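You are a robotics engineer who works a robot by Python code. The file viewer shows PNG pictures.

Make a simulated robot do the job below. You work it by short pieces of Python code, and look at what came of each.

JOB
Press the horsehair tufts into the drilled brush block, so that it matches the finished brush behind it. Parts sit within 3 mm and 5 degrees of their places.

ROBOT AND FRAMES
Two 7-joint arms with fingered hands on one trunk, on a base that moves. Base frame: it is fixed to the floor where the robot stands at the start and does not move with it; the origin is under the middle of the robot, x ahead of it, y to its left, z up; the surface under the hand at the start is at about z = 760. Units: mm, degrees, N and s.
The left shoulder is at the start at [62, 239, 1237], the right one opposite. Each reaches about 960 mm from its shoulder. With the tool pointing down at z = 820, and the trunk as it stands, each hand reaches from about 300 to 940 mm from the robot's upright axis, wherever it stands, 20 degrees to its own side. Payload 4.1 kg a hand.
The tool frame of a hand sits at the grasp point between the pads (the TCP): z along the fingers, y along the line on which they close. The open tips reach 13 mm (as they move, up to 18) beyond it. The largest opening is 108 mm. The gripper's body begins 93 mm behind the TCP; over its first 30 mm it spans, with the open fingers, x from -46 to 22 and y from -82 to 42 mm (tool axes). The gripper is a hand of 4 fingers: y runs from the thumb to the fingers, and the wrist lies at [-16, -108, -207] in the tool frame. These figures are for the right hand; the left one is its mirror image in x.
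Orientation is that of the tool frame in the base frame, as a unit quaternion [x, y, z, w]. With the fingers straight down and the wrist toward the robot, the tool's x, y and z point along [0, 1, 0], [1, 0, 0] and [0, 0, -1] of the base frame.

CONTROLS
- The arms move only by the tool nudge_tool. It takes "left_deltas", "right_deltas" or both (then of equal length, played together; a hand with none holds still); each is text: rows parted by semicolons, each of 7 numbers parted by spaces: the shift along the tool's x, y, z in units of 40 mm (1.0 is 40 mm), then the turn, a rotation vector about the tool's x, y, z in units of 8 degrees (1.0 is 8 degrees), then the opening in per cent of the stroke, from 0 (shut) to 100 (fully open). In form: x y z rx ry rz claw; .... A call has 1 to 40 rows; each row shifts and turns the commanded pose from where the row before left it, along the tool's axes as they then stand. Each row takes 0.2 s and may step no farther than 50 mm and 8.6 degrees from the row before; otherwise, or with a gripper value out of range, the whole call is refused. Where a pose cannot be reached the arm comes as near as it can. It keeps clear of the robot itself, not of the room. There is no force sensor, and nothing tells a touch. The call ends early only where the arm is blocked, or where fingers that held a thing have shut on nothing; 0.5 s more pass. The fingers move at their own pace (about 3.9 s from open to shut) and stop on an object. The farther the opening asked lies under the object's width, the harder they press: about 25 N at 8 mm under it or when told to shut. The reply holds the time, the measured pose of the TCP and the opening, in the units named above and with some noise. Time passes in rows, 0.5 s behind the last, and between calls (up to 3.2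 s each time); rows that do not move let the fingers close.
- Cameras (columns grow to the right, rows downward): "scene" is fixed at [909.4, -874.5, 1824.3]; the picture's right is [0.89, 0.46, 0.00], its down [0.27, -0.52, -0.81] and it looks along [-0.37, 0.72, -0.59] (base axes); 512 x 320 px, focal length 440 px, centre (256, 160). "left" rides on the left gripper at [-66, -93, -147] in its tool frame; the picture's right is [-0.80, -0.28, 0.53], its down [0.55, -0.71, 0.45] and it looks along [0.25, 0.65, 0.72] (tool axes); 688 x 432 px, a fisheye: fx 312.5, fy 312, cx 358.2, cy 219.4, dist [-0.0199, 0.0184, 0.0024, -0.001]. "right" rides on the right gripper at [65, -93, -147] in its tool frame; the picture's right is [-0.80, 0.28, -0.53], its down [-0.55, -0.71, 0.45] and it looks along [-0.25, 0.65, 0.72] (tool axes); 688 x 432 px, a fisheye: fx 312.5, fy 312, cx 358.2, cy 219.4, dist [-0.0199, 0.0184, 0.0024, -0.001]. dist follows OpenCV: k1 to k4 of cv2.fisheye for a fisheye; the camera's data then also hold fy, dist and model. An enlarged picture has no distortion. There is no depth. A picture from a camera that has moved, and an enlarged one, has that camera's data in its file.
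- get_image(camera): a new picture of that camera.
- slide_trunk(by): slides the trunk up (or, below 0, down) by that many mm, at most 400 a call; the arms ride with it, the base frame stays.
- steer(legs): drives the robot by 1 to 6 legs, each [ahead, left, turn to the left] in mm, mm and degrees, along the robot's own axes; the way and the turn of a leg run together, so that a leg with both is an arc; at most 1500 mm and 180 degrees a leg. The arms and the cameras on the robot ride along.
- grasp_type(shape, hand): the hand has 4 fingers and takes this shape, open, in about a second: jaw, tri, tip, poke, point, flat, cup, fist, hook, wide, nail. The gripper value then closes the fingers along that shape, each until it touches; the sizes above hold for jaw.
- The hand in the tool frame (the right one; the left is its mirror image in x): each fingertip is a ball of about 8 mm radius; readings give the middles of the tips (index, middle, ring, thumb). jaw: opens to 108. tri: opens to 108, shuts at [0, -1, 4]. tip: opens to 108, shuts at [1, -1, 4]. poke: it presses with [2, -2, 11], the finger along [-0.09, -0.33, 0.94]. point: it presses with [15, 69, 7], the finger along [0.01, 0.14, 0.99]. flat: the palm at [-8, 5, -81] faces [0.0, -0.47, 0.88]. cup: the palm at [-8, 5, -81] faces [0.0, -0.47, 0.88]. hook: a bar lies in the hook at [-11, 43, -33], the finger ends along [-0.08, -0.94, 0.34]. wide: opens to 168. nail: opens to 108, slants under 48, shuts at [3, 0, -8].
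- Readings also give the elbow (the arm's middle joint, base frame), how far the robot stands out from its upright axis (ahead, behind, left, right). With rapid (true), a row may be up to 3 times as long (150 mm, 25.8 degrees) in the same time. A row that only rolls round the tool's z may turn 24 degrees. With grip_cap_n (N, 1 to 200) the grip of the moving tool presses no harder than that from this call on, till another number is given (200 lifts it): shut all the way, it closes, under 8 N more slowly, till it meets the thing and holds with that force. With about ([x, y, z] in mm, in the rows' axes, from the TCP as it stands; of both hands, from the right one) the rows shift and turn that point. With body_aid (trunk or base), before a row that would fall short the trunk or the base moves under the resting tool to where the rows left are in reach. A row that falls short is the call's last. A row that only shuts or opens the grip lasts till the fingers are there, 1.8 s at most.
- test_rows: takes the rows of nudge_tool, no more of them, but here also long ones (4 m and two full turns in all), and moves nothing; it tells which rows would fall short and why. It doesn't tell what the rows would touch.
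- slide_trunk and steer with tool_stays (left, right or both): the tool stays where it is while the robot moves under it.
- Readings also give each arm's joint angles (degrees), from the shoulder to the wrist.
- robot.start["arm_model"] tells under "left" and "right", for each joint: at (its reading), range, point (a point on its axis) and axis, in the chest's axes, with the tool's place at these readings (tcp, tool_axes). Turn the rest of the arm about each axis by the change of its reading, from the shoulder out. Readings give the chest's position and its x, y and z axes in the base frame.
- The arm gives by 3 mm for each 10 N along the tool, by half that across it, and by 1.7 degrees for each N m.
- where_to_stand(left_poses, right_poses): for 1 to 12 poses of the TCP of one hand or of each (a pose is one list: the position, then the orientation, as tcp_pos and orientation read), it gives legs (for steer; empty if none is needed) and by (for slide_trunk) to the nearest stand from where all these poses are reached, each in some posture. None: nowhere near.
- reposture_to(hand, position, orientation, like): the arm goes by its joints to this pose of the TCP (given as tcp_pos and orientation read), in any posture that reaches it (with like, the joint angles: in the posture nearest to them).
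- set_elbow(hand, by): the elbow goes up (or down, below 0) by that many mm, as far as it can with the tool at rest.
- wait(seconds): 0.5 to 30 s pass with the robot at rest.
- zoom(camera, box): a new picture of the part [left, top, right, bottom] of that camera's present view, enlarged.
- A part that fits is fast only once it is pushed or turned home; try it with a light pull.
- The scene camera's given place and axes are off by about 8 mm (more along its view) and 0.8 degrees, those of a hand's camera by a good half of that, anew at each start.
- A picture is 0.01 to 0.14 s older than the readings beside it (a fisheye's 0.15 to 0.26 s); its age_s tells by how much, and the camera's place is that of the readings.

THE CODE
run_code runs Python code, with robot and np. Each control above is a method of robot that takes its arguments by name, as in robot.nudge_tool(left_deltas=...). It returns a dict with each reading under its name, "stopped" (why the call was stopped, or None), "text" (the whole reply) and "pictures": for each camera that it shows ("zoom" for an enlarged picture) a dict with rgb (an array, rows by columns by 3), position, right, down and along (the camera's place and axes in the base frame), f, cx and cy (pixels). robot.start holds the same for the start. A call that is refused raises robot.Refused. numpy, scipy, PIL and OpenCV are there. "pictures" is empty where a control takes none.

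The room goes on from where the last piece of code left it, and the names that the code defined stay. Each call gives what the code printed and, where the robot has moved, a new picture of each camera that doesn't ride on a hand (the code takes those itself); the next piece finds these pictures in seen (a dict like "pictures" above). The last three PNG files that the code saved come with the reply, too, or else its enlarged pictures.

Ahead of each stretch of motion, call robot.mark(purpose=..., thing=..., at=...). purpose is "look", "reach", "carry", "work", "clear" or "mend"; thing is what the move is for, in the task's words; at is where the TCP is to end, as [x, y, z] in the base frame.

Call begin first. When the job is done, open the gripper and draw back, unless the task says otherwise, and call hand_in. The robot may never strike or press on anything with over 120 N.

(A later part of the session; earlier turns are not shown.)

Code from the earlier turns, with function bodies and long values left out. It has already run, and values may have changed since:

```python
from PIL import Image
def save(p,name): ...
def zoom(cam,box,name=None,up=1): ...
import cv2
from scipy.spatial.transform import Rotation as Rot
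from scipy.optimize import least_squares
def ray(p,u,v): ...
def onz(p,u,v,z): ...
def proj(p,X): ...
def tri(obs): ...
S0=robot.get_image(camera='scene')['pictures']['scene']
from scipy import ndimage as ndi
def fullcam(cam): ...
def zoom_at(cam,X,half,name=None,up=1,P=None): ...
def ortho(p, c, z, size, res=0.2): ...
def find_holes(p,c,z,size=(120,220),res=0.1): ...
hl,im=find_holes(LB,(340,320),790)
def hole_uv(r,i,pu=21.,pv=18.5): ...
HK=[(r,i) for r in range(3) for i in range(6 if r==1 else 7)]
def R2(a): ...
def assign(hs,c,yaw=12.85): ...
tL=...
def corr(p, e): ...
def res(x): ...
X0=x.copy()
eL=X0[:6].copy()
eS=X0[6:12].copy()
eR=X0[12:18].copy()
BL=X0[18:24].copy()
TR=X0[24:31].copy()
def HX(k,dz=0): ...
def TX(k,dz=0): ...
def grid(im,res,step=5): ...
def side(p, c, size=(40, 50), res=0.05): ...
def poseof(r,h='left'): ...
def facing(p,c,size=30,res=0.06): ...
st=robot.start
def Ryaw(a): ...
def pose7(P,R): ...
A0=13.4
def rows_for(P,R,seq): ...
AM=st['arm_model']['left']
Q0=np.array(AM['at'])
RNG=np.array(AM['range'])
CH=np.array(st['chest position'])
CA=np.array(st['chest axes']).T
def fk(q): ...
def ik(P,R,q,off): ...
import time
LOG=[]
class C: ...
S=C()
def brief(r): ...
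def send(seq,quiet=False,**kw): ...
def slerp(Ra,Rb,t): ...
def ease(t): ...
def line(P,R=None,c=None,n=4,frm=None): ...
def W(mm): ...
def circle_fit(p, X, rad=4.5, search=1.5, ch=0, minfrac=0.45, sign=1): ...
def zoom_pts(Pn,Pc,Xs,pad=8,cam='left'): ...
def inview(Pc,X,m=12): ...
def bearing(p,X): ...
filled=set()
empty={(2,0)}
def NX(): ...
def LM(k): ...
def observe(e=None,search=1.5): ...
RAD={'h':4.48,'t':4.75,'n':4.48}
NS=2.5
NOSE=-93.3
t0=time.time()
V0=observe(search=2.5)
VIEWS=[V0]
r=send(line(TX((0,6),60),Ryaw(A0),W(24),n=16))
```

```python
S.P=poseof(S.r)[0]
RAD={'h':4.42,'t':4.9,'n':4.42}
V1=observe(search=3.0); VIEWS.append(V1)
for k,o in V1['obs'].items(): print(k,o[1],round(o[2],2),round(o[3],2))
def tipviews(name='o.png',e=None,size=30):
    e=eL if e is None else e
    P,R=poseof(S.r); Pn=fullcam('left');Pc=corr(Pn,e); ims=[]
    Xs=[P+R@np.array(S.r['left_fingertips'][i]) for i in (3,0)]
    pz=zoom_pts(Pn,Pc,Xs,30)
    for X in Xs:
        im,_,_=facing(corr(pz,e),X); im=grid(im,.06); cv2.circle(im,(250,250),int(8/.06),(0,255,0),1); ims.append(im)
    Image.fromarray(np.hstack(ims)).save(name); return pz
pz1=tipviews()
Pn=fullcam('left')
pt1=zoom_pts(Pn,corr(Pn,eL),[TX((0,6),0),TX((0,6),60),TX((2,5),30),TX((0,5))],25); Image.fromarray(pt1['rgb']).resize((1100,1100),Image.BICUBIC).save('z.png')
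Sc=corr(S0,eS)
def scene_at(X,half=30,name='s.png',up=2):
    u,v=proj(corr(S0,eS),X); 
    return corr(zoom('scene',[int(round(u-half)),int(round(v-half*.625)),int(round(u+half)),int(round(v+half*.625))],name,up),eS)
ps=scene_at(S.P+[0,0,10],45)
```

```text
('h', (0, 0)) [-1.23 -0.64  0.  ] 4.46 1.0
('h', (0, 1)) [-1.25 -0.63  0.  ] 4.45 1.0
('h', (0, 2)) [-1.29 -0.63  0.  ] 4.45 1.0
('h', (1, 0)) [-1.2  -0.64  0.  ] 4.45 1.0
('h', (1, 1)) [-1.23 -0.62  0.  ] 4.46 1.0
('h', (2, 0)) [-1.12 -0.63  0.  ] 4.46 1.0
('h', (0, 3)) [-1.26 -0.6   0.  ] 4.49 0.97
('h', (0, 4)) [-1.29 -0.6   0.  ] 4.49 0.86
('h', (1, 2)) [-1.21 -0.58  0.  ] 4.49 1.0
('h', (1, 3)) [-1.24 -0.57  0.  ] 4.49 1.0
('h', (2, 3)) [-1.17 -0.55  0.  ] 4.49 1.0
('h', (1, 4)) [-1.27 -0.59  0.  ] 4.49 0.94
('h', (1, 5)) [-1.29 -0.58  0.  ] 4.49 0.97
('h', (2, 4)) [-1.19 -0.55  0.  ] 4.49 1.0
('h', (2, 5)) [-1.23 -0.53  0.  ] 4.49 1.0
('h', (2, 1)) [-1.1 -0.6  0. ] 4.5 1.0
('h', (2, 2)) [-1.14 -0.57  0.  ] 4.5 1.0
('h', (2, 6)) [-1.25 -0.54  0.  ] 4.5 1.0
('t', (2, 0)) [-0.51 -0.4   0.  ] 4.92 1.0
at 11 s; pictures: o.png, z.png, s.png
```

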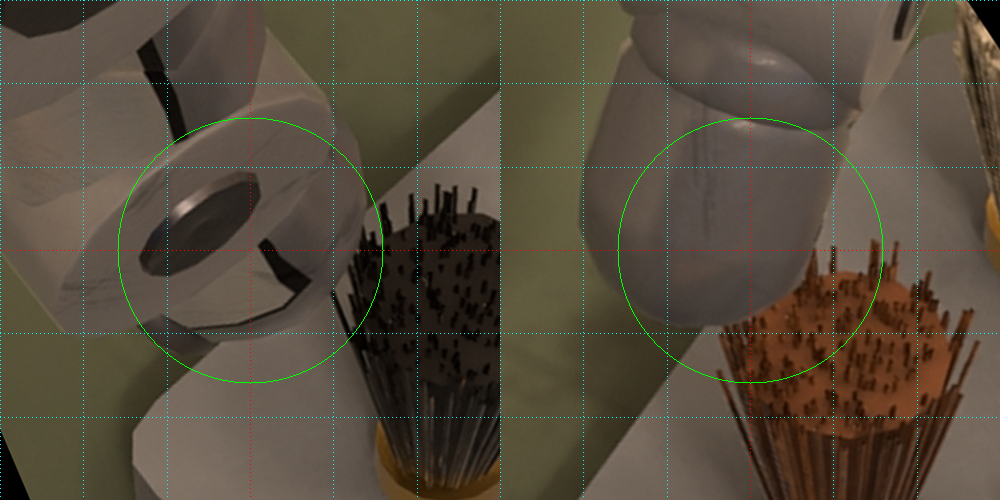

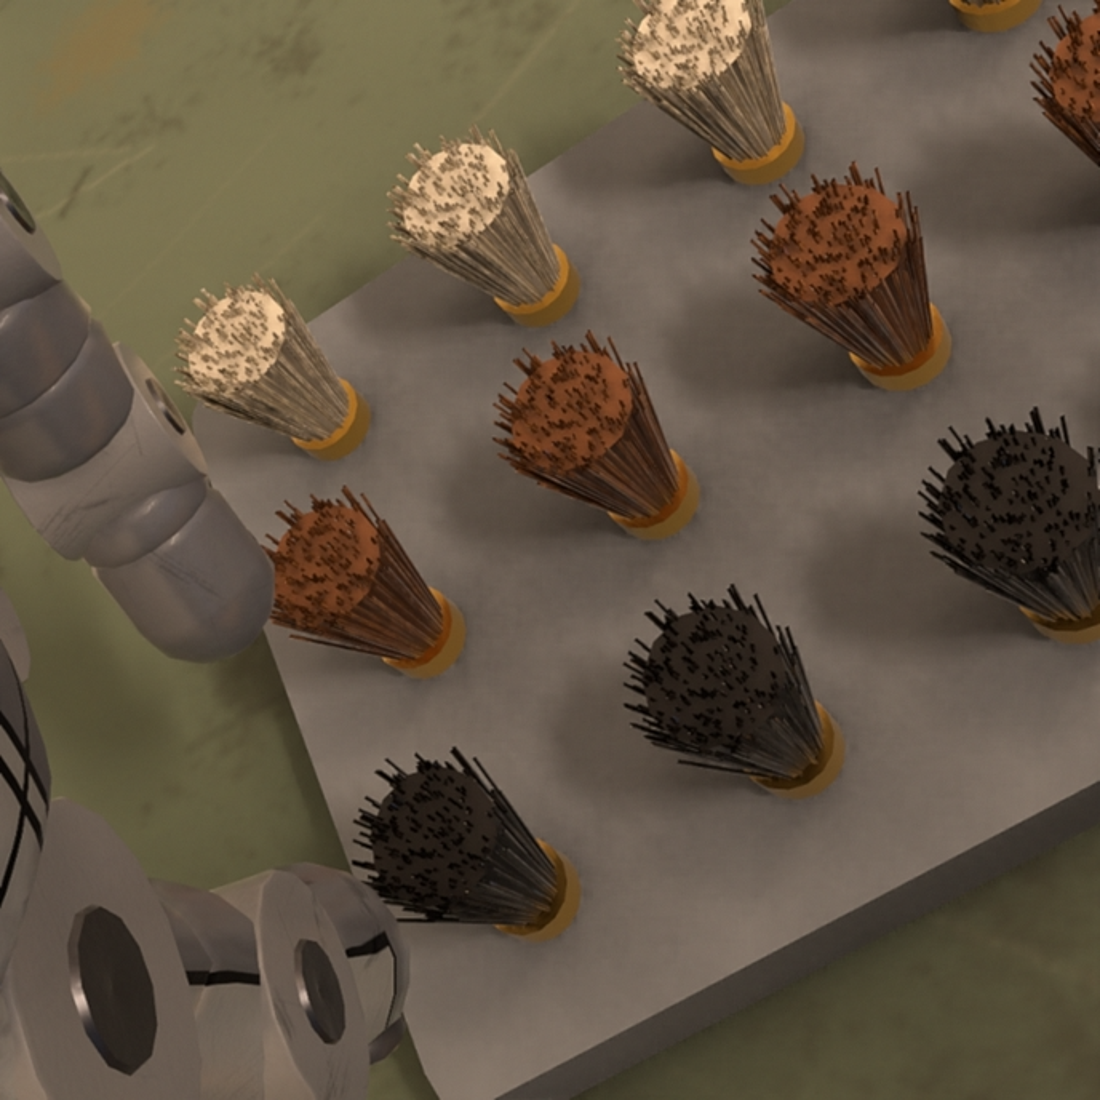

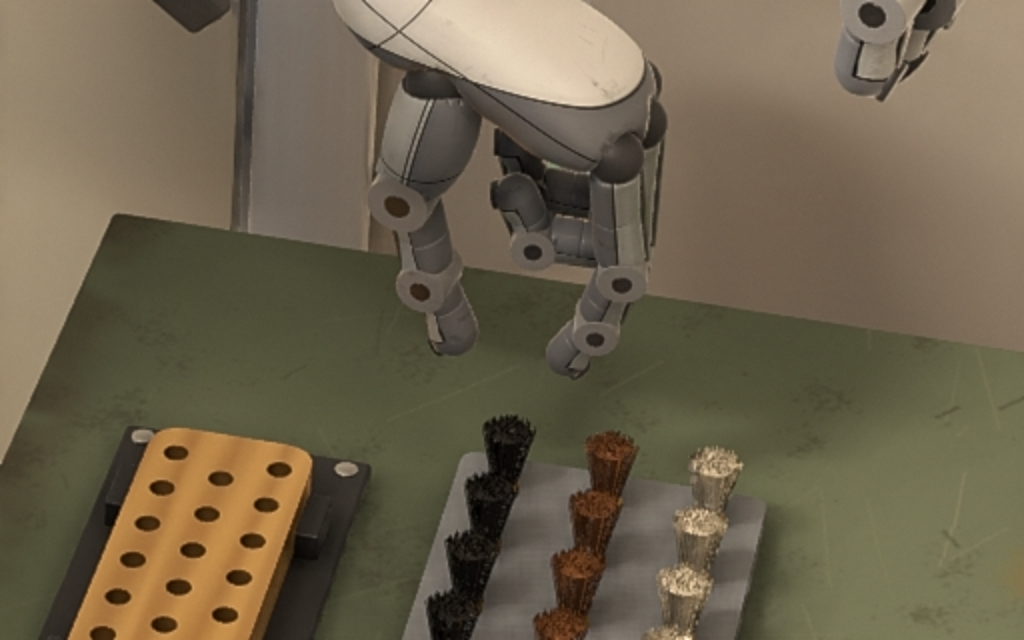

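```python
# scene landmarks again, now unoccluded
def scene_obs():
    obs={}
    for grp in ([('h',k) for k in HK if k not in filled]+[('n',0)],[('t',k) for k in empty]):
        pz=scene_at(np.mean([LM(k) for k in grp],0),36,None)
        for k in grp:
            f=circle_fit(pz,LM(k),RAD[k[0]],search=1.5)
            if f: obs[k]=(bearing(pz,f[0]),f[0]-LM(k),f[1],f[2])
    return obs
SO=scene_obs(); print({k:(o[1][:2].round(2).tolist(),round(o[2],2)) for k,o in SO.items()})
def lm_of(k,B,T,nose):
    if k[0]=='h': return np.r_[B[:2]+R2(B[3])@hole_uv(*k[1],B[4],B[5]),B[2]]
    if k[0]=='n': return np.r_[B[:2]+R2(B[3])@np.array([0,nose]),B[2]]
    return np.r_[T[:2]+R2(T[3])@np.array([(k[1][0]-1)*T[5],(k[1][1]-3)*T[4]]),T[2]]
def bearings(p,Xs):
    d=(np.array(Xs)-p['position'])@np.stack([p['right'],p['down'],p['along']],1); n=np.linalg.norm(d,axis=1,keepdims=True); return d/n,n
def BA(views):
    global eL,eS,eR,BL,TR,NOSE,X0
    def f(x):
        r=[res(x[:34])]; B=x[18:24];T=x[24:31]
        b,n=bearings(corr(S0,x[6:12]),[lm_of(k,B,T,x[34]) for k in SO]); r.append(((b-np.array([o[0] for o in SO.values()]))*n/0.1).ravel())
        for i,V in enumerate(views):
            d=x[35+6*i:41+6*i]; r+=[d[:3]/.2,d[3:]/.04]
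            b,n=bearings(corr(V['cam'],x[:6]+d),[lm_of(k,B,T,x[34]) for k in V['obs']])
            r.append(((b-np.array([o[0] for o in V['obs'].values()]))*n/0.03).ravel())
        return np.concatenate(r)
    s=least_squares(f,np.r_[X0,NOSE,np.zeros(6*len(views))],loss='soft_l1',f_scale=3); x=s.x
    sd=np.sqrt(np.diag(np.linalg.inv(s.jac.T@s.jac))); print('cost',s.cost)
    for a,b in [(0,6),(6,12),(18,24),(24,31),(34,35)]: print(x[a:b],sd[a:b])
    for i,V in enumerate(views): V['e']=x[:6]+x[35+6*i:41+6*i]; print(' view',x[35+6*i:41+6*i])
    X0=x[:34].copy();eL=x[:6].copy();eS=x[6:12].copy();eR=x[12:18].copy();BL=x[18:24].copy();TR=x[24:31].copy();NOSE=x[34]
BA(VIEWS)
def uncorr(p,ref):
    q=dict(p)
    for k in('position','right','down','along'): q[k]=ref[k]
    return q
P,R=poseof(S.r)
ps=scene_at(P,20,None)
ims=[];ims2=[]
for i in (3,0):
    X=P+R@np.array(S.r['left_fingertips'][i])
    for lst,p in((ims,corr(pz1,V1['e'])),(ims2,ps)):
        im,_,_=facing(p,X); im=grid(im,.06); cv2.circle(im,(250,250),int(8/.06),(0,255,0),1); lst.append(im)
Image.fromarray(np.vstack([np.hstack(ims),np.hstack(ims2)])).save('o.png')
```

```text
{('h', (0, 0)): ([0.11, 0.03], np.float64(4.34)), ('h', (0, 1)): ([0.11, 0.07], np.float64(4.35)), ('h', (0, 2)): ([0.03, -0.0], np.float64(4.37)), ('h', (0, 3)): ([0.08, 0.18], np.float64(4.4)), ('h', (0, 4)): ([0.07, 0.01], np.float64(4.4)), ('h', (0, 5)): ([0.06, 0.07], np.float64(4.37)), ('h', (0, 6)): ([0.02, 0.01], np.float64(4.39)), ('h', (1, 0)): ([0.22, 0.04], np.float64(4.35)), ('h', (1, 1)): ([0.15, 0.03], np.float64(4.37)), ('h', (1, 2)): ([-0.07, 0.21], np.float64(4.37)), ('h', (1, 3)): ([0.1, 0.06], np.float64(4.37)), ('h', (1, 4)): ([0.04, 0.05], np.float64(4.42)), ('h', (1, 5)): ([0.05, -0.01], np.float64(4.37)), ('h', (2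, 0)): ([0.16, 0.13], np.float64(4.4)), ('h', (2, 1)): ([0.17, -0.05], np.float64(4.39)), ('h', (2, 2)): ([0.17, -0.01], np.float64(4.37)), ('h', (2, 3)): ([0.05, 0.14], np.float64(4.36)), ('h', (2, 4)): ([0.19, -0.05], np.float64(4.39)), ('h', (2, 5)): ([0.13, -0.02], np.float64(4.38)), ('h', (2, 6)): ([0.08, -0.11], np.float64(4.39)), ('n', 0): ([0.09, -0.04], np.float64(4.36)), ('t', (2, 0)): ([0.01, -0.3], np.float64(4.79))}
cost 45.311097303492936
[-2.15 -7.69  6.03 -0.36 -0.2  -0.2 ] [1.84 1.87 2.   0.1  0.08 0.12]
[-12.14  -1.16   1.8   -0.62  -0.37  -0.7 ] [3.7  2.24 2.79 0.04 0.13 0.11]
[327.4  317.55 788.23  13.3   20.8   18.32] [1.56 1.71 2.43 0.16 0.03 0.03]
[456.18 332.54 776.49  13.33  33.61  35.68  26.73] [1.44 1.48 2.43 0.16 0.06 0.09 0.16]
[-93.08] [0.22]
 view [ 0.11  0.08  0.05  0.03 -0.    0.01]
 view [-0.04  0.02  0.09  0.01  0.01  0.04]
at 11 s; pictures: o.png
```

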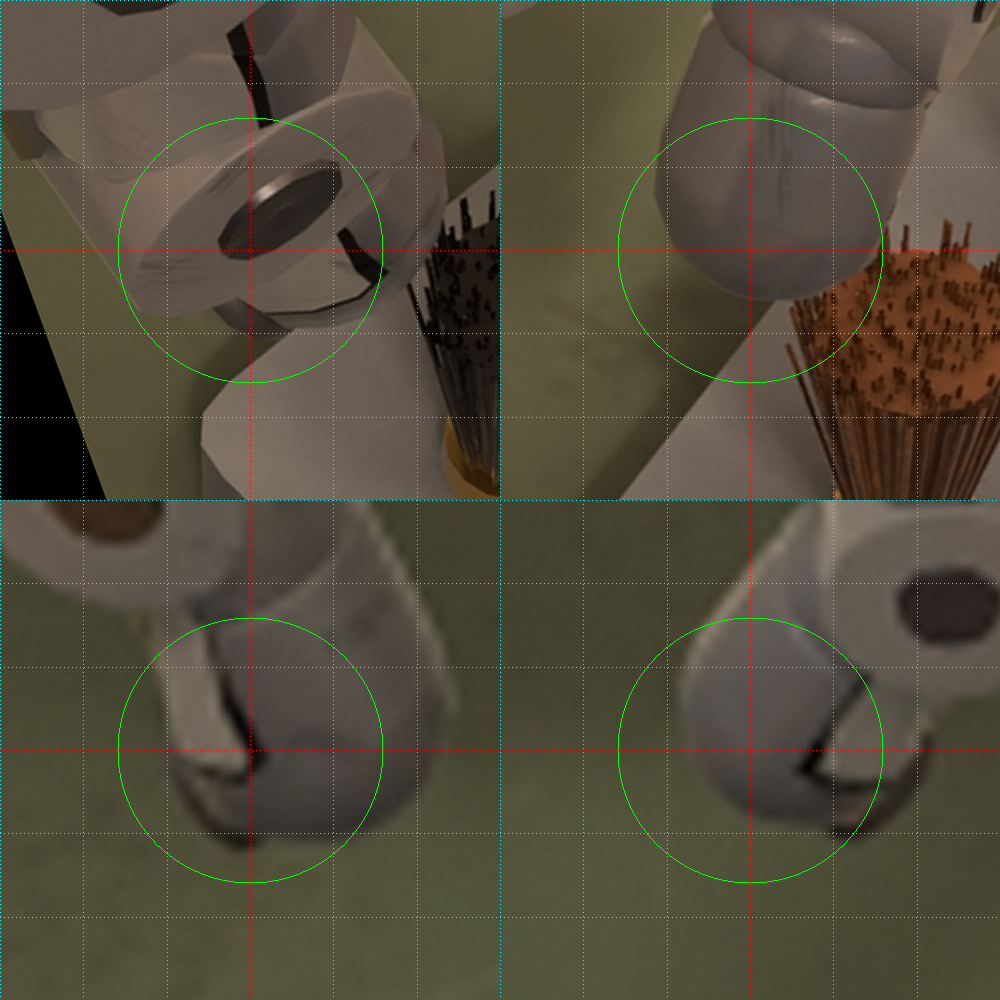

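```python
TIPOBS=[]
for i,(oh,os_) in ((3,((3.5,-3.6),(3.7,-2.4))),(0,((1.6,-4.2),(3.2,-2.8)))):
    t=np.array(S.r['left_fingertips'][i]); X=P+R@t
    for cam,p,o in (('L',corr(pz1,V1['e']),oh),('S',ps,os_)):
        _,r_,d_=facing(p,X); TIPOBS.append((cam,1,P.copy(),R.copy(),t,bearing(p,X+r_*o[0]+d_*o[1])))
TOFF=np.zeros(3)
def BA(views):
    global eL,eS,eR,BL,TR,NOSE,X0,TOFF
    def f(x):
        r=[res(x[:34]),x[35:38]/0.7]; B=x[18:24];T=x[24:31]
        b,n=bearings(corr(S0,x[6:12]),[lm_of(k,B,T,x[34]) for k in SO]); r.append(((b-np.array([o[0] for o in SO.values()]))*n/0.1).ravel())
        for i,V in enumerate(views):
            d=x[38+6*i:44+6*i]; r+=[d[:3]/.2,d[3:]/.04]
            b,n=bearings(corr(V['cam'],x[:6]+d),[lm_of(k,B,T,x[34]) for k in V['obs']])
            r.append(((b-np.array([o[0] for o in V['obs'].values()]))*n/0.03).ravel())
        for cam,i,P,R,t,bo in TIPOBS:
            p=corr(S0,x[6:12]) if cam=='S' else corr(views[i]['cam'],x[:6]+x[38+6*i:44+6*i])
            b,n=bearings(p,[P+R@(t+x[35:38])]); r.append(((b-bo)*n/.4).ravel())
        return np.concatenate(r)
    s=least_squares(f,np.r_[X0,NOSE,TOFF,np.zeros(6*len(views))],loss='soft_l1',f_scale=3); x=s.x
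    sd=np.sqrt(np.diag(np.linalg.inv(s.jac.T@s.jac))); print('cost',s.cost)
    for a,b in [(0,6),(6,12),(18,24),(24,31),(34,38)]: print(x[a:b],sd[a:b])
    for i,V in enumerate(views): V['e']=x[:6]+x[38+6*i:44+6*i]; print(' view',x[38+6*i:44+6*i])
    X0=x[:34].copy();eL=x[:6].copy();eS=x[6:12].copy();eR=x[12:18].copy();BL=x[18:24].copy();TR=x[24:31].copy();NOSE=x[34];TOFF=x[35:38].copy()
    print(s.fun[-12:]*.4)
BA(VIEWS)
def draw_tuft(im,p,base,axis=(0,0,1),up=1,col=(0,255,0),parts=((0,5.3),(3.6,5.3),(26.5,7.25))):
    axis=np.array(axis,float); a=np.cross(axis,[1,0,0]);a/=np.linalg.norm(a);b=np.cross(axis,a)
    an=np.linspace(0,2*np.pi,48)
    for h,r in parts:
        uv=proj(p,np.array(base)+axis*h+r*(np.cos(an)[:,None]*a+np.sin(an)[:,None]*b))*up-.5
        cv2.polylines(im,[np.round(uv*16).astype(np.int32)],True,col,1,cv2.LINE_AA,4)
def big(p,up=2): return cv2.resize(p['rgb'],None,fx=up,fy=up,interpolation=cv2.INTER_CUBIC)
im=big(pt1); pc=corr(pt1,V1['e'])
for k in tL: draw_tuft(im,pc,TX(k),up=2)
Image.fromarray(im).save('o.png')
print(TX((0,6)),S.P)
```

```text
cost 51.03827954218559
[ 0.16 -4.25  6.08 -0.37 -0.18 -0.27] [0.75 0.78 0.87 0.09 0.06 0.08]
[-14.5    1.11   0.51  -0.61  -0.39  -0.72] [3.34 1.3  2.2  0.04 0.11 0.09]
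[324.42 316.89 784.78  13.33  20.85  18.36] [0.74 0.79 0.8  0.13 0.03 0.02]
[453.47 332.01 773.04  13.37  33.7   35.76  26.75] [0.68 0.7  0.8  0.13 0.05 0.08 0.16]
[-93.31   0.02   0.55  -0.23] [0.2  0.64 0.67 0.68]
 view [ 0.09  0.06  0.02  0.03 -0.    0.01]
 view [-0.06  0.16  0.23 -0.01 -0.01  0.07]
[-0.33  0.59 -0.18 -0.28 -0.06  0.02  0.13 -0.5   0.07  0.12  0.32 -0.01]
[395.3  422.1  773.04] [393.8 423.5 837.9]
at 11 s; pictures: o.png
```

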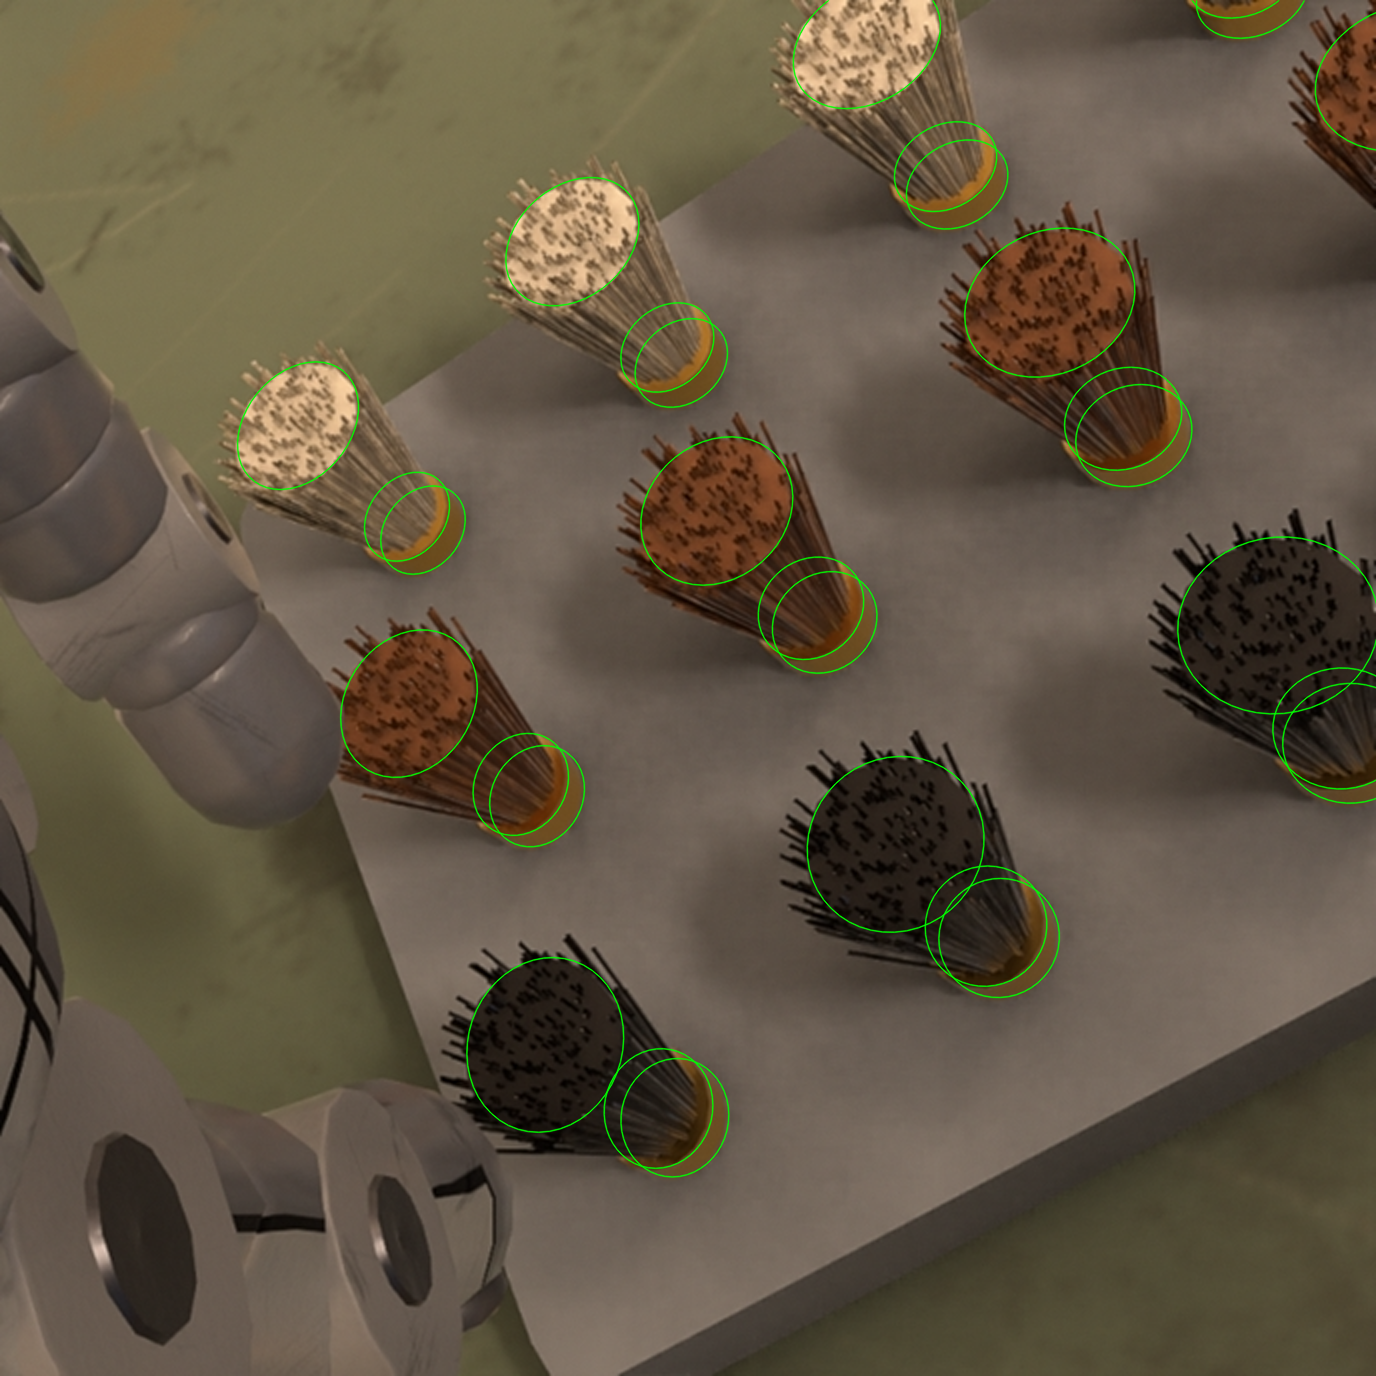

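```python
PIN=np.array([-0.2,-0.4,3.3])
def tcp_for(X,R,pin=None): return np.array(X)-R@(PIN if pin is None else pin)
def pnp(V):
    if len(V['obs'])==0: V['e']=eL.copy(); return np.zeros(6)
    def f(d):
        b,n=bearings(corr(V['cam'],eL+d),[LM(k) for k in V['obs']])
        return np.r_[d[:3]/.2,d[3:]/.04,((b-np.array([o[0] for o in V['obs'].values()]))*n/0.04).ravel()]
    s=least_squares(f,np.zeros(6),loss='soft_l1',f_scale=3); V['e']=eL+s.x; return s.x
def look(base,name='o.png',show=True,extra=(),axis=(0,0,1)):
    V=observe(); d=pnp(V); VIEWS.append(V); print('pnp',len(V['obs']),d)
    base=np.array(base,float); Pc=corr(V['cam'],V['e'])
    pts=[base+np.array([a,b,h]) for a in(-14,14) for b in(-14,14) for h in(-12,32)]+list(extra)
    V['z']=corr(zoom_pts(V['cam'],Pc,pts,2),V['e'])
    V['s']=scene_at(base+[0,0,14],18,None)
    if show: showV(V,base,axis,name)
    return V
def virt(p,c,size=64,res=0.09):
    d=np.array(c)-p['position']; L=np.linalg.norm(d); im,r,dn=facing(p,c,size,res)
    return {'rgb':im,'position':p['position'],'right':r,'down':dn,'along':d/L,'f':L/res,'cx':size/2/res,'cy':size/2/res}
PARTS=((0,5.3),(3.6,5.3),(26.5,7.25))
def showV(V,base,axis=(0,0,1),name='o.png'):
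    ims=[]
    for p in (V['z'],V['s']):
        q=virt(p,np.array(base)+[0,0,12]); im=q['rgb']; im=(255*(im/255.)**0.75).astype(np.uint8); draw_tuft(im,q,base,axis,parts=PARTS); ims.append(im)
    im=np.hstack(ims)
    if name: Image.fromarray(im).save(name)
    return im
r=send(line(tcp_for(TX((0,6),22),S.R),n=5))
V=look(TX((0,6)))
```

```text
t 12.2 tcp [396.5 423.5 797.7] err [ 0.86  1.11 -0.64] rot [-0. -0. -0.] w 23.4 tips [-0.9, 18.8, 3.8] [1.3, -21.4, 3.1] stop None
pnp 16 [-2.42 -1.62 -2.37  0.04  0.    0.06]
at 12 s; pictures: scene, o.png
```

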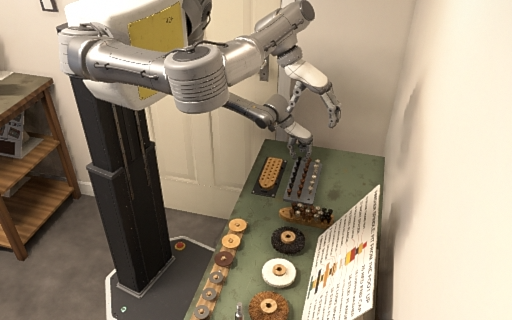

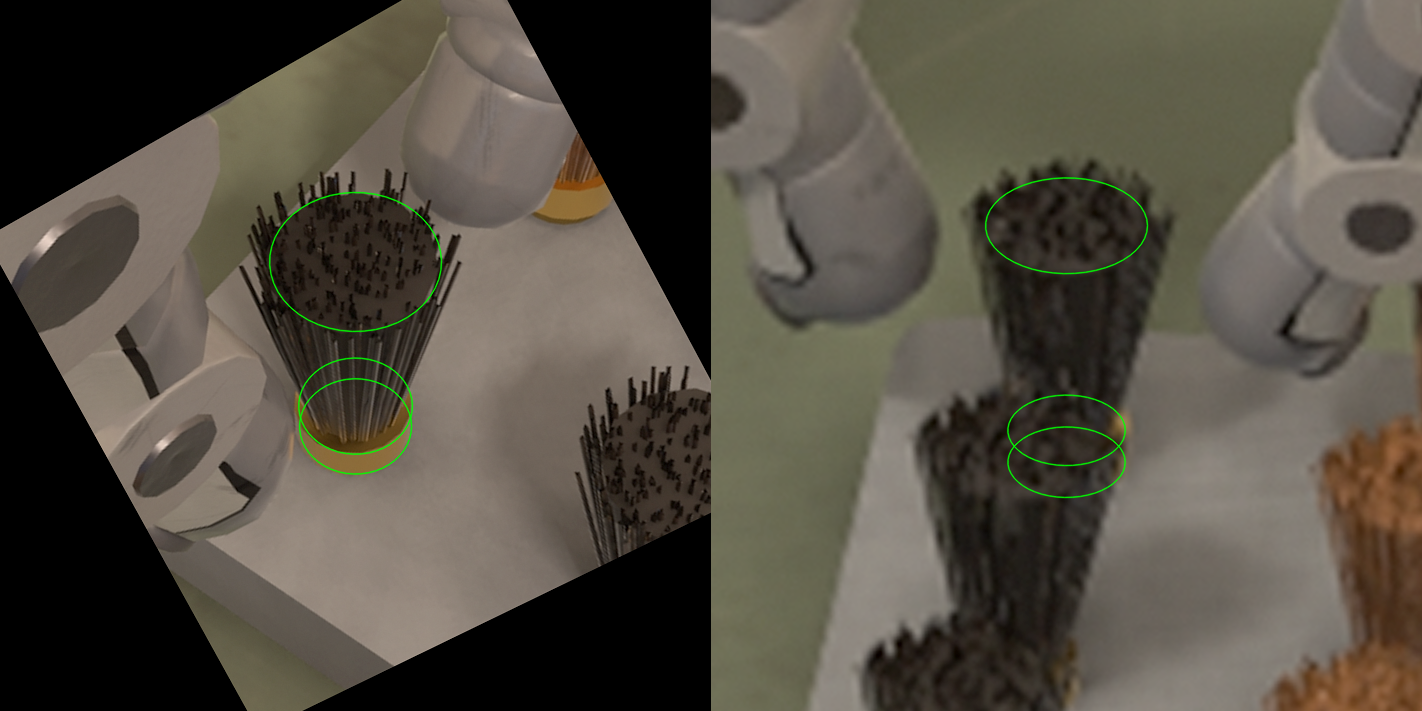

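```python
print(V['cam']['age_s'],V['cam']['position'],V1['cam']['age_s'])
VIEWS.pop()
V=look(TX((0,6))); print(V['cam']['age_s'],V['cam']['position'])
VIEWS.pop()
r=robot.wait(seconds=0.5); S.r=r; brief(r)
V=look(TX((0,6))); print(V['cam']['age_s'],V['cam']['position'])
```

```text
0.185 [319.6 339.2 944.4] 0.187
pnp 16 [-2.42 -1.62 -2.37  0.04  0.    0.06]
0.185 [319.6 339.2 944.4]
t 12.7 tcp [396.4 423.5 797.7] err [ 0.76  1.11 -0.64] rot [-0. -0. -0.] w 23.4 tips [-0.9, 18.8, 3.8] [1.3, -21.4, 3.1] stop None
pnp 16 [-1.72 -1.24 -1.36  0.04 -0.    0.07]
0.195 [319.5 339.2 944.4]
at 13 s; pictures: scene, o.png
```

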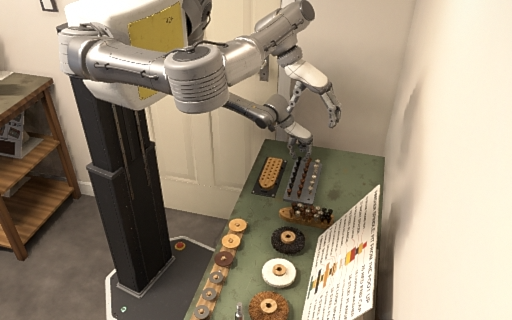

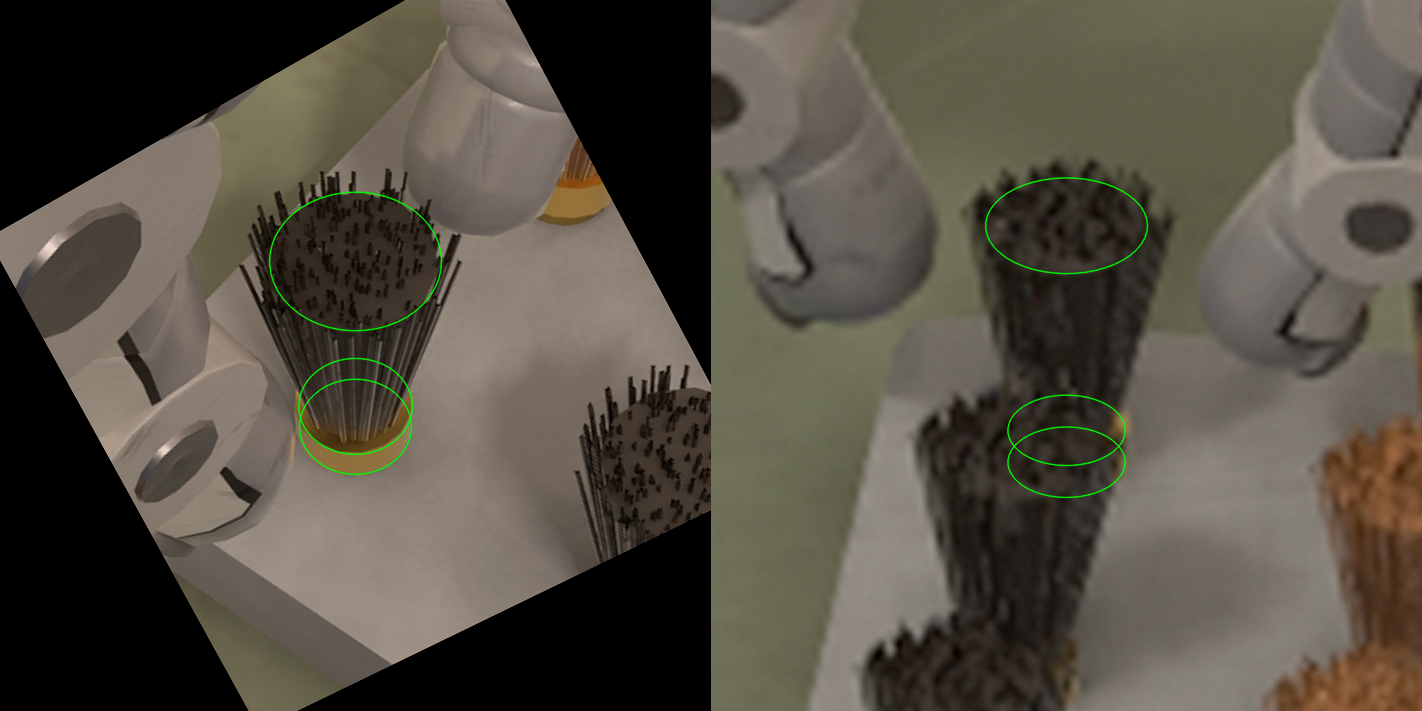

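```python
print(S.r['text'])
with np.printoptions(precision=4):
    for V_ in VIEWS:
        c=V_['cam'];M=np.stack([c['right'],c['down'],c['along']],1)
        print((c['position']-V_['P'])@V_['R'],Rot.from_matrix(V_['R'].T@M).as_rotvec(degrees=True))
for l in [st]+[l[3] for l in LOG]+[S.r]:
    p,R_,_=fk(l['left_joint angles']); print(np.array(l['chest axes']).T@p+l['chest position'],l['left_tcp_pos'],l['chest position'],l['left_joint angles'])
```

```text
clock: 12.7
left_tcp_pos: [396.4, 423.5, 797.7]
left_orientation: [0.62, 0.785, 0.0, 0.0]
left_width: 23.4
left_shape: tip
left_fingertips: [[-0.9, 18.8, 3.8], [10.1, -3.5, -50.2], [26.7, -8.0, -59.7], [1.3, -21.4, 3.1]]
left_joint angles: [-21.4, 21.0, -5.5, 107.8, 4.2, -49.4, 24.4]
left_elbow: [-46.0, 367.8, 1054.0]
right_tcp_pos: [566.5, 42.6, 1246.8]
right_orientation: [0.707, 0.707, -0.002, 0.0]
right_width: 107.8
right_shape: jaw
right_fingertips: [[9.1, 60.4, 3.9], [-9.6, 62.5, 2.8], [-28.1, 61.9, -0.8], [-7.2, -60.7, 2.5]]
right_joint angles: [93.3, 35.0, -69.8, 103.7, -117.9, 90.9, -93.2]
right_elbow: [464.0, -308.5, 1473.3]
trunk travel left (down, up): [-902.0, 38.0]
robot x, y, heading: [-1.5, 0.8, -0.1]
stands out: [648.0, 289.0, 478.0, 363.0]
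chest position: [4.4, 1.9, 1395.1]
chest axes: [[1.0, 0.0, -0.0028], [0.0, 1.0, -0.0011], [0.0028, 0.0011, 1.0]]
[ -64.6464  -93.5935 -148.7764] [ -34.1548  -48.024  -141.1798]
[ -63.5093  -92.0175 -148.    ] [ -34.1938  -48.3257 -141.3429]
[ -64.1902  -94.3383 -146.7   ] [ -34.0466  -48.3857 -141.4111]
[ 424.74  537.39 1013.86] [427.1, 540.3, 1011.9] [2.7, 2.9, 1234.2] [-21.4, 65.4, 29.8, 132.7, 63.7, -75.9, 23.1]
[393.39 423.41 840.7 ] [393.8, 423.5, 837.9] [4.4, 2.0, 1395.1] [-22.4, 23.1, -4.8, 114.9, 5.8, -55.3, 25.2]
[395.38 422.65 801.06] [396.5, 423.5, 797.7] [4.4, 2.0, 1395.1] [-21.4, 21.0, -5.5, 107.8, 4.2, -49.4, 24.4]
[395.38 422.55 801.06] [396.4, 423.5, 797.7] [4.4, 1.9, 1395.1] [-21.4, 21.0, -5.5, 107.8, 4.2, -49.4, 24.4]
at 13 s; pictures: none, as the robot has not moved
```

```python
CT_p=np.array([-65.,-93.,-147.5]); CT_R=Rot.from_rotvec([-34.13,-48.25,-141.31],degrees=True).as_matrix()
def setpose(p,P,R):
    q=dict(p); q['position']=P+R@CT_p; q['right'],q['down'],q['along']=(R@CT_R).T; return q
_zoom=zoom
def zoom(cam,box,name=None,up=1):
    p=_zoom(cam,box,name,up); return setpose(p,S.P,S.R) if cam=='left' else p
def fullcam(cam):
    p=robot.get_image(camera=cam)['pictures'][cam]; return setpose(p,S.P,S.R) if cam=='left' else p
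V0['cP']=V0['cP']+np.array([-1.54,-1.21,2.07])
for V_ in VIEWS: V_['cam']=setpose(V_['cam'],V_['cP'],V_['cR'])
def tool_from_cam(pc,e):
    c=corr(setpose({},np.zeros(3),np.eye(3)),e); Mt=np.stack([c['right'],c['down'],c['along']],1)
    R=np.stack([pc['right'],pc['down'],pc['along']],1)@Mt.T
    return pc['position']-R@c['position'],R
def truepose(V): return tool_from_cam(corr(V['cam'],V['e']),eL)
SP,SR=0.5,0.08
def BA(views):
    global eL,eS,eR,BL,TR,NOSE,X0,TOFF
    def f(x):
        e=x[38:44]
        r=[res(x[:34]),x[35:38]/0.7,e[:3]/4,e[3:]/.4,[(x[22]-21)/.1]]; B=x[18:24];T=x[24:31]
        b,n=bearings(corr(S0,x[6:12]),[lm_of(k,B,T,x[34]) for k in SO]); r.append(((b-np.array([o[0] for o in SO.values()]))*n/0.1).ravel())
        for i,V in enumerate(views):
            d=x[44+6*i:50+6*i]; r+=[d[:3]/SP,d[3:]/SR]
            b,n=bearings(corr(V['cam'],e+d),[lm_of(k,B,T,x[34]) for k in V['obs']])
            r.append(((b-np.array([o[0] for o in V['obs'].values()]))*n/0.03).ravel())
        for cam,i,_,_,t,bo in TIPOBS:
            pc=corr(views[i]['cam'],e+x[44+6*i:50+6*i]); P,R=tool_from_cam(pc,e)
            p=corr(S0,x[6:12]) if cam=='S' else pc
            b,n=bearings(p,[P+R@(t+x[35:38])]); r.append(((b-bo)*n/.4).ravel())
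        return np.concatenate(r)
    s=least_squares(f,np.r_[X0,NOSE,TOFF,eL,np.zeros(6*len(views))],loss='soft_l1',f_scale=3,x_scale='jac'); x=s.x
    sd=np.sqrt(np.diag(np.linalg.inv(s.jac.T@s.jac))); print('cost',s.cost)
    for a,b in [(38,44),(6,12),(18,24),(24,31),(34,38)]: print(x[a:b],sd[a:b])
    X0=x[:34].copy();eL=x[38:44].copy();eS=x[6:12].copy();eR=x[12:18].copy();BL=x[18:24].copy();TR=x[24:31].copy();NOSE=x[34];TOFF=x[35:38].copy()
    for i,V in enumerate(views):
        V['e']=eL+x[44+6*i:50+6*i]; P,R=truepose(V); print(' view',P-V['cP'],Rot.from_matrix(R@V['cR'].T).as_rotvec(degrees=True))
def pnp(V):
    if len(V['obs'])==0: V['e']=eL.copy(); return np.zeros(6)
    def f(d):
        b,n=bearings(corr(V['cam'],eL+d),[LM(k) for k in V['obs']])
        return np.r_[d[:3]/1.0,d[3:]/.15,((b-np.array([o[0] for o in V['obs'].values()]))*n/0.04).ravel()]
    s=least_squares(f,np.zeros(6),loss='soft_l1',f_scale=3); V['e']=eL+s.x
    P,R=truepose(V); V['tP'],V['tR']=P,R
    return np.r_[P-V['cP'],Rot.from_matrix(R@V['cR'].T).as_rotvec(degrees=True)]
BA(VIEWS)
V=look(TX((0,6))); VIEWS.pop()
P,R=truepose(V); print('tuft base in tool',(TX((0,6))-P)@R)
def draw_balls(V,base):
    ims=[];P,R=truepose(V)
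    for p in (V['z'],V['s']):
        q=virt(p,np.array(base)+[0,0,18]); im=(255*(q['rgb']/255.)**0.75).astype(np.uint8); draw_tuft(im,q,base,parts=PARTS)
        for i,rad in((0,7.4),(3,8.3)):
            X=P+R@(V['tips'][i]+TOFF); c=proj(q,X)-.5; rr=rad*q['f']/((X-q['position'])@q['along'])
            cv2.circle(im,tuple(np.round(c*16).astype(int).tolist()),int(rr*16),(255,0,0),1,cv2.LINE_AA,4)
        ims.append(im)
    Image.fromarray(np.hstack(ims)).save('o.png')
draw_balls(V,TX((0,6)))
```

```text
cost 53.09325718332303
[-1.64 -3.53  5.43 -0.33 -0.21 -0.13] [0.73 0.79 0.84 0.1  0.09 0.11]
[-16.43   0.79 -10.81  -0.63  -0.38  -0.67] [3.83 1.35 3.65 0.04 0.12 0.1 ]
[323.32 316.53 784.03  13.28  20.99  18.49] [0.83 0.86 0.87 0.14 0.04 0.04]
[453.36 331.58 772.18  13.3   33.92  36.02  26.99] [0.79 0.82 0.89 0.15 0.08 0.1  0.18]
[-93.93   0.29  -0.19  -0.04] [0.25 0.66 0.66 0.67]
 view [-0.1   0.25 -0.2 ] [ 0.07  0.07 -0.08]
 view [ 0.36  0.13 -0.14] [-0.01 -0.07  0.07]
 view [-0.32 -0.12  0.36] [-0.02  0.    0.04]
pnp 17 [-0.37 -0.11  0.43 -0.02 -0.08  0.05]
tuft base in tool [ 0.16 -0.37 26.59]
at 13 s; pictures: o.png
```

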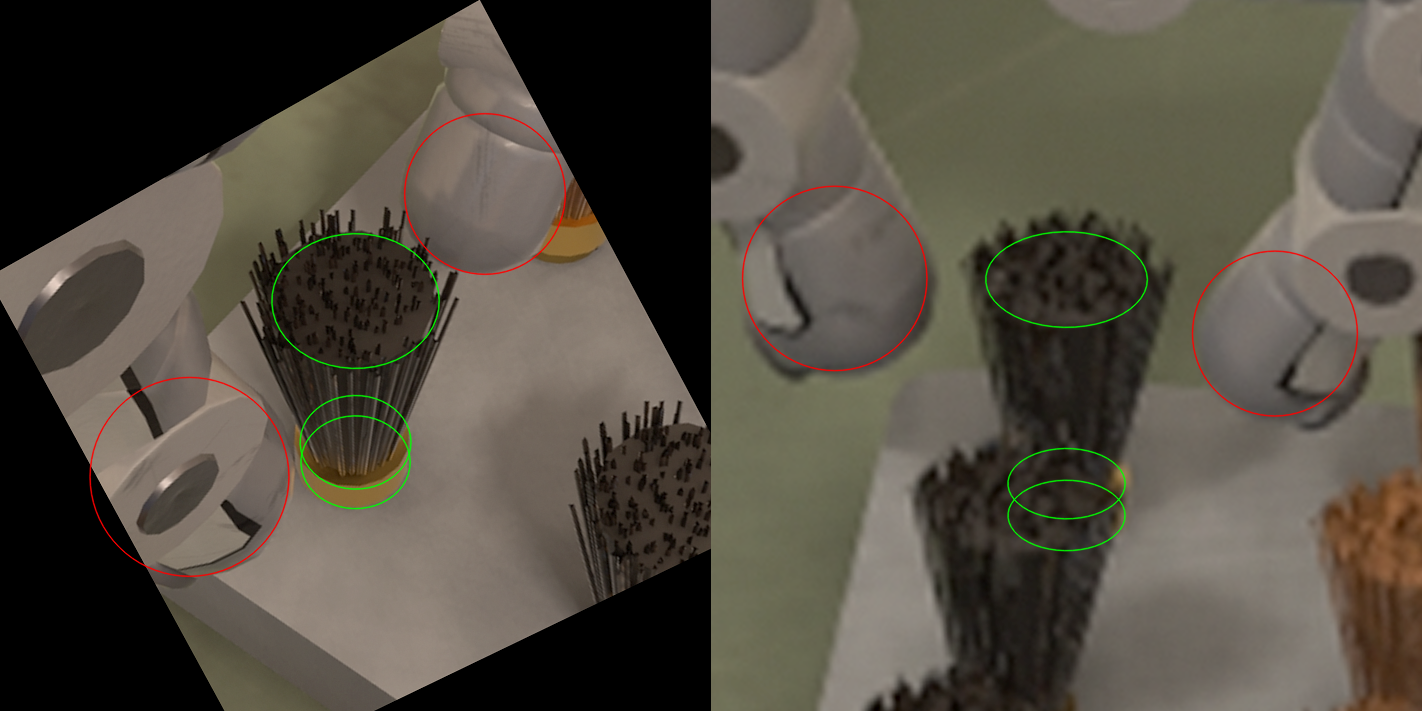

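```python
PARTS=((0,5.4),(3.6,5.4),(27,7.3))
r=send([(S.P,S.R,0)],grip_cap_n=12); print(r['text'])
V=look(TX((0,6))); draw_balls(V,TX((0,6)))
```

```text
t 14.2 tcp [396.3 423.7 797.7] err [ 0.66  1.31 -0.64] rot [-0. -0. -0.] w 10.4 tips [-2.0, 11.6, 3.8] [-0.1, -13.8, 2.6] stop None
clock: 14.2
left_tcp_pos: [396.3, 423.7, 797.7]
left_orientation: [0.62, 0.785, 0.0, 0.0]
left_width: 10.4
left_shape: tip
left_fingertips: [[-2.0, 11.6, 3.8], [10.0, -4.9, -56.8], [27.0, -8.1, -65.8], [-0.1, -13.8, 2.6]]
left_joint angles: [-21.4, 21.0, -5.5, 107.8, 4.2, -49.4, 24.4]
left_elbow: [-46.0, 367.8, 1054.0]
right_tcp_pos: [566.5, 42.6, 1246.8]
right_orientation: [0.707, 0.707, -0.002, 0.0]
right_width: 107.8
right_shape: jaw
right_fingertips: [[9.1, 60.4, 3.9], [-9.6, 62.5, 2.8], [-28.1, 61.9, -0.8], [-7.2, -60.7, 2.5]]
right_joint angles: [93.3, 35.0, -69.7, 103.7, -117.9, 90.9, -93.2]
right_elbow: [464.0, -308.5, 1473.3]
left joints allow a turn about the tool's z of: [310.0, -50.0]
trunk travel left (down, up): [-902.0, 38.0]
robot x, y, heading: [-1.5, 0.8, -0.1]
stands out: [648.0, 289.0, 478.0, 363.0]
chest position: [4.4, 2.0, 1395.1]
chest axes: [[1.0, 0.0, -0.0028], [0.0, 1.0, -0.0011], [0.0028, 0.0011, 1.0]]
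pnp 17 [-0.52  0.05  0.34 -0.02 -0.06  0.06]
at 14 s; pictures: scene, o.png
```

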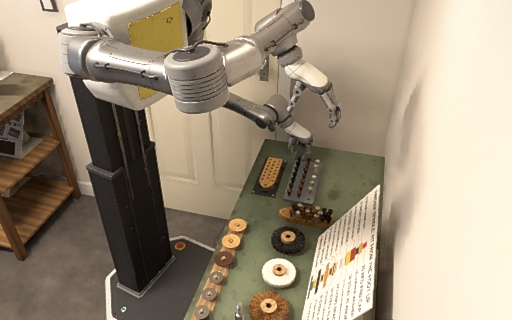

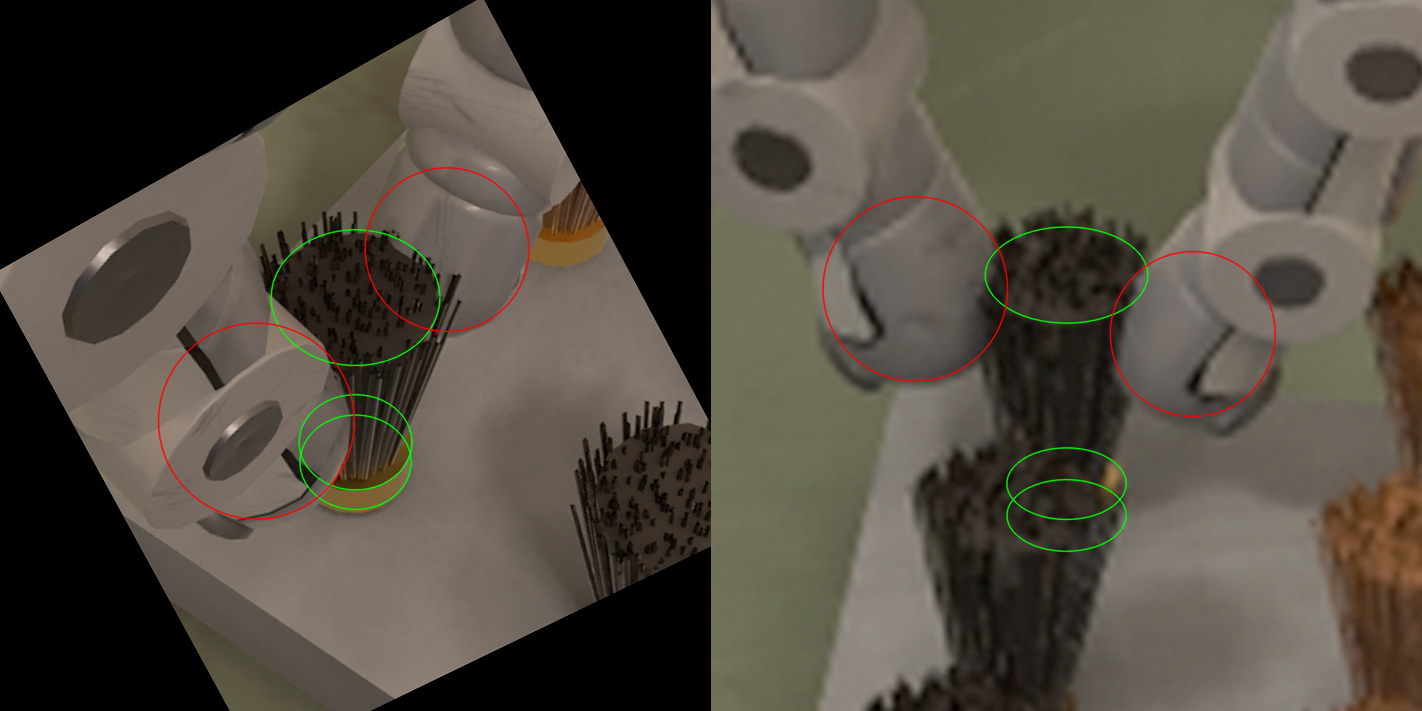

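```python
def eclip(t): return ease(np.clip(t,0,1))
def arc(P1,R1,ztop,n_up,h0,n_h,d0,n_dn,c=None,c_at=0,hold=0):
    # rise over rows 0..n_up, travel over rows h0..h0+n_h, sink over rows d0..d0+n_dn
    P0,R0=S.P,S.R; N=int(np.ceil(max(n_up,h0+n_h,d0+n_dn))); seq=[]
    for i in range(1,N+1+hold):
        h=eclip((i-h0)/n_h); P=P0+(P1-P0)*h
        P[2]=P0[2]+(ztop-P0[2])*eclip(i/n_up)+(P1[2]-ztop)*eclip((i-d0)/n_dn)
        seq.append((P,slerp(R0,R1,h),S.c if (c is None or i<=c_at) else c))
    return seq
def mark(p,thing,X): robot.mark(purpose=p,thing=thing,at=[float(v) for v in X])
G=np.array([-0.4,-1.0,26.5])  # tuft's collar base in the tool frame
P1=HX((2,6),15)-S.R@G
mark('carry','black horsehair tuft',HX((2,6),0)-S.R@G)
r=send(arc(P1,S.R,P1[2]+6,4,2,5,5,3,hold=1))
empty.add((0,6))
PARTS=((-9,4.2),(0,5.4),(3.6,5.4),(27,7.3))
V=look(HX((2,6),15),extra=[HX((2,6),-12)])
P,R=truepose(V); showV(V,P+R@G)
Image.fromarray(big(V['z'])).save('z.png')
```

```text
t 16.3 tcp [328.4 383.7 824.7] err [ 0.67  1.02 -0.83] rot [-0. -0. -0.] w 10.6 tips [-2.7, 12.1, 3.7] [-0.1, -13.8, 2.6] stop None
pnp 22 [-1.22 -0.35  0.75  0.03 -0.08  0.05]
at 16 s; pictures: scene, o.png, z.png
```

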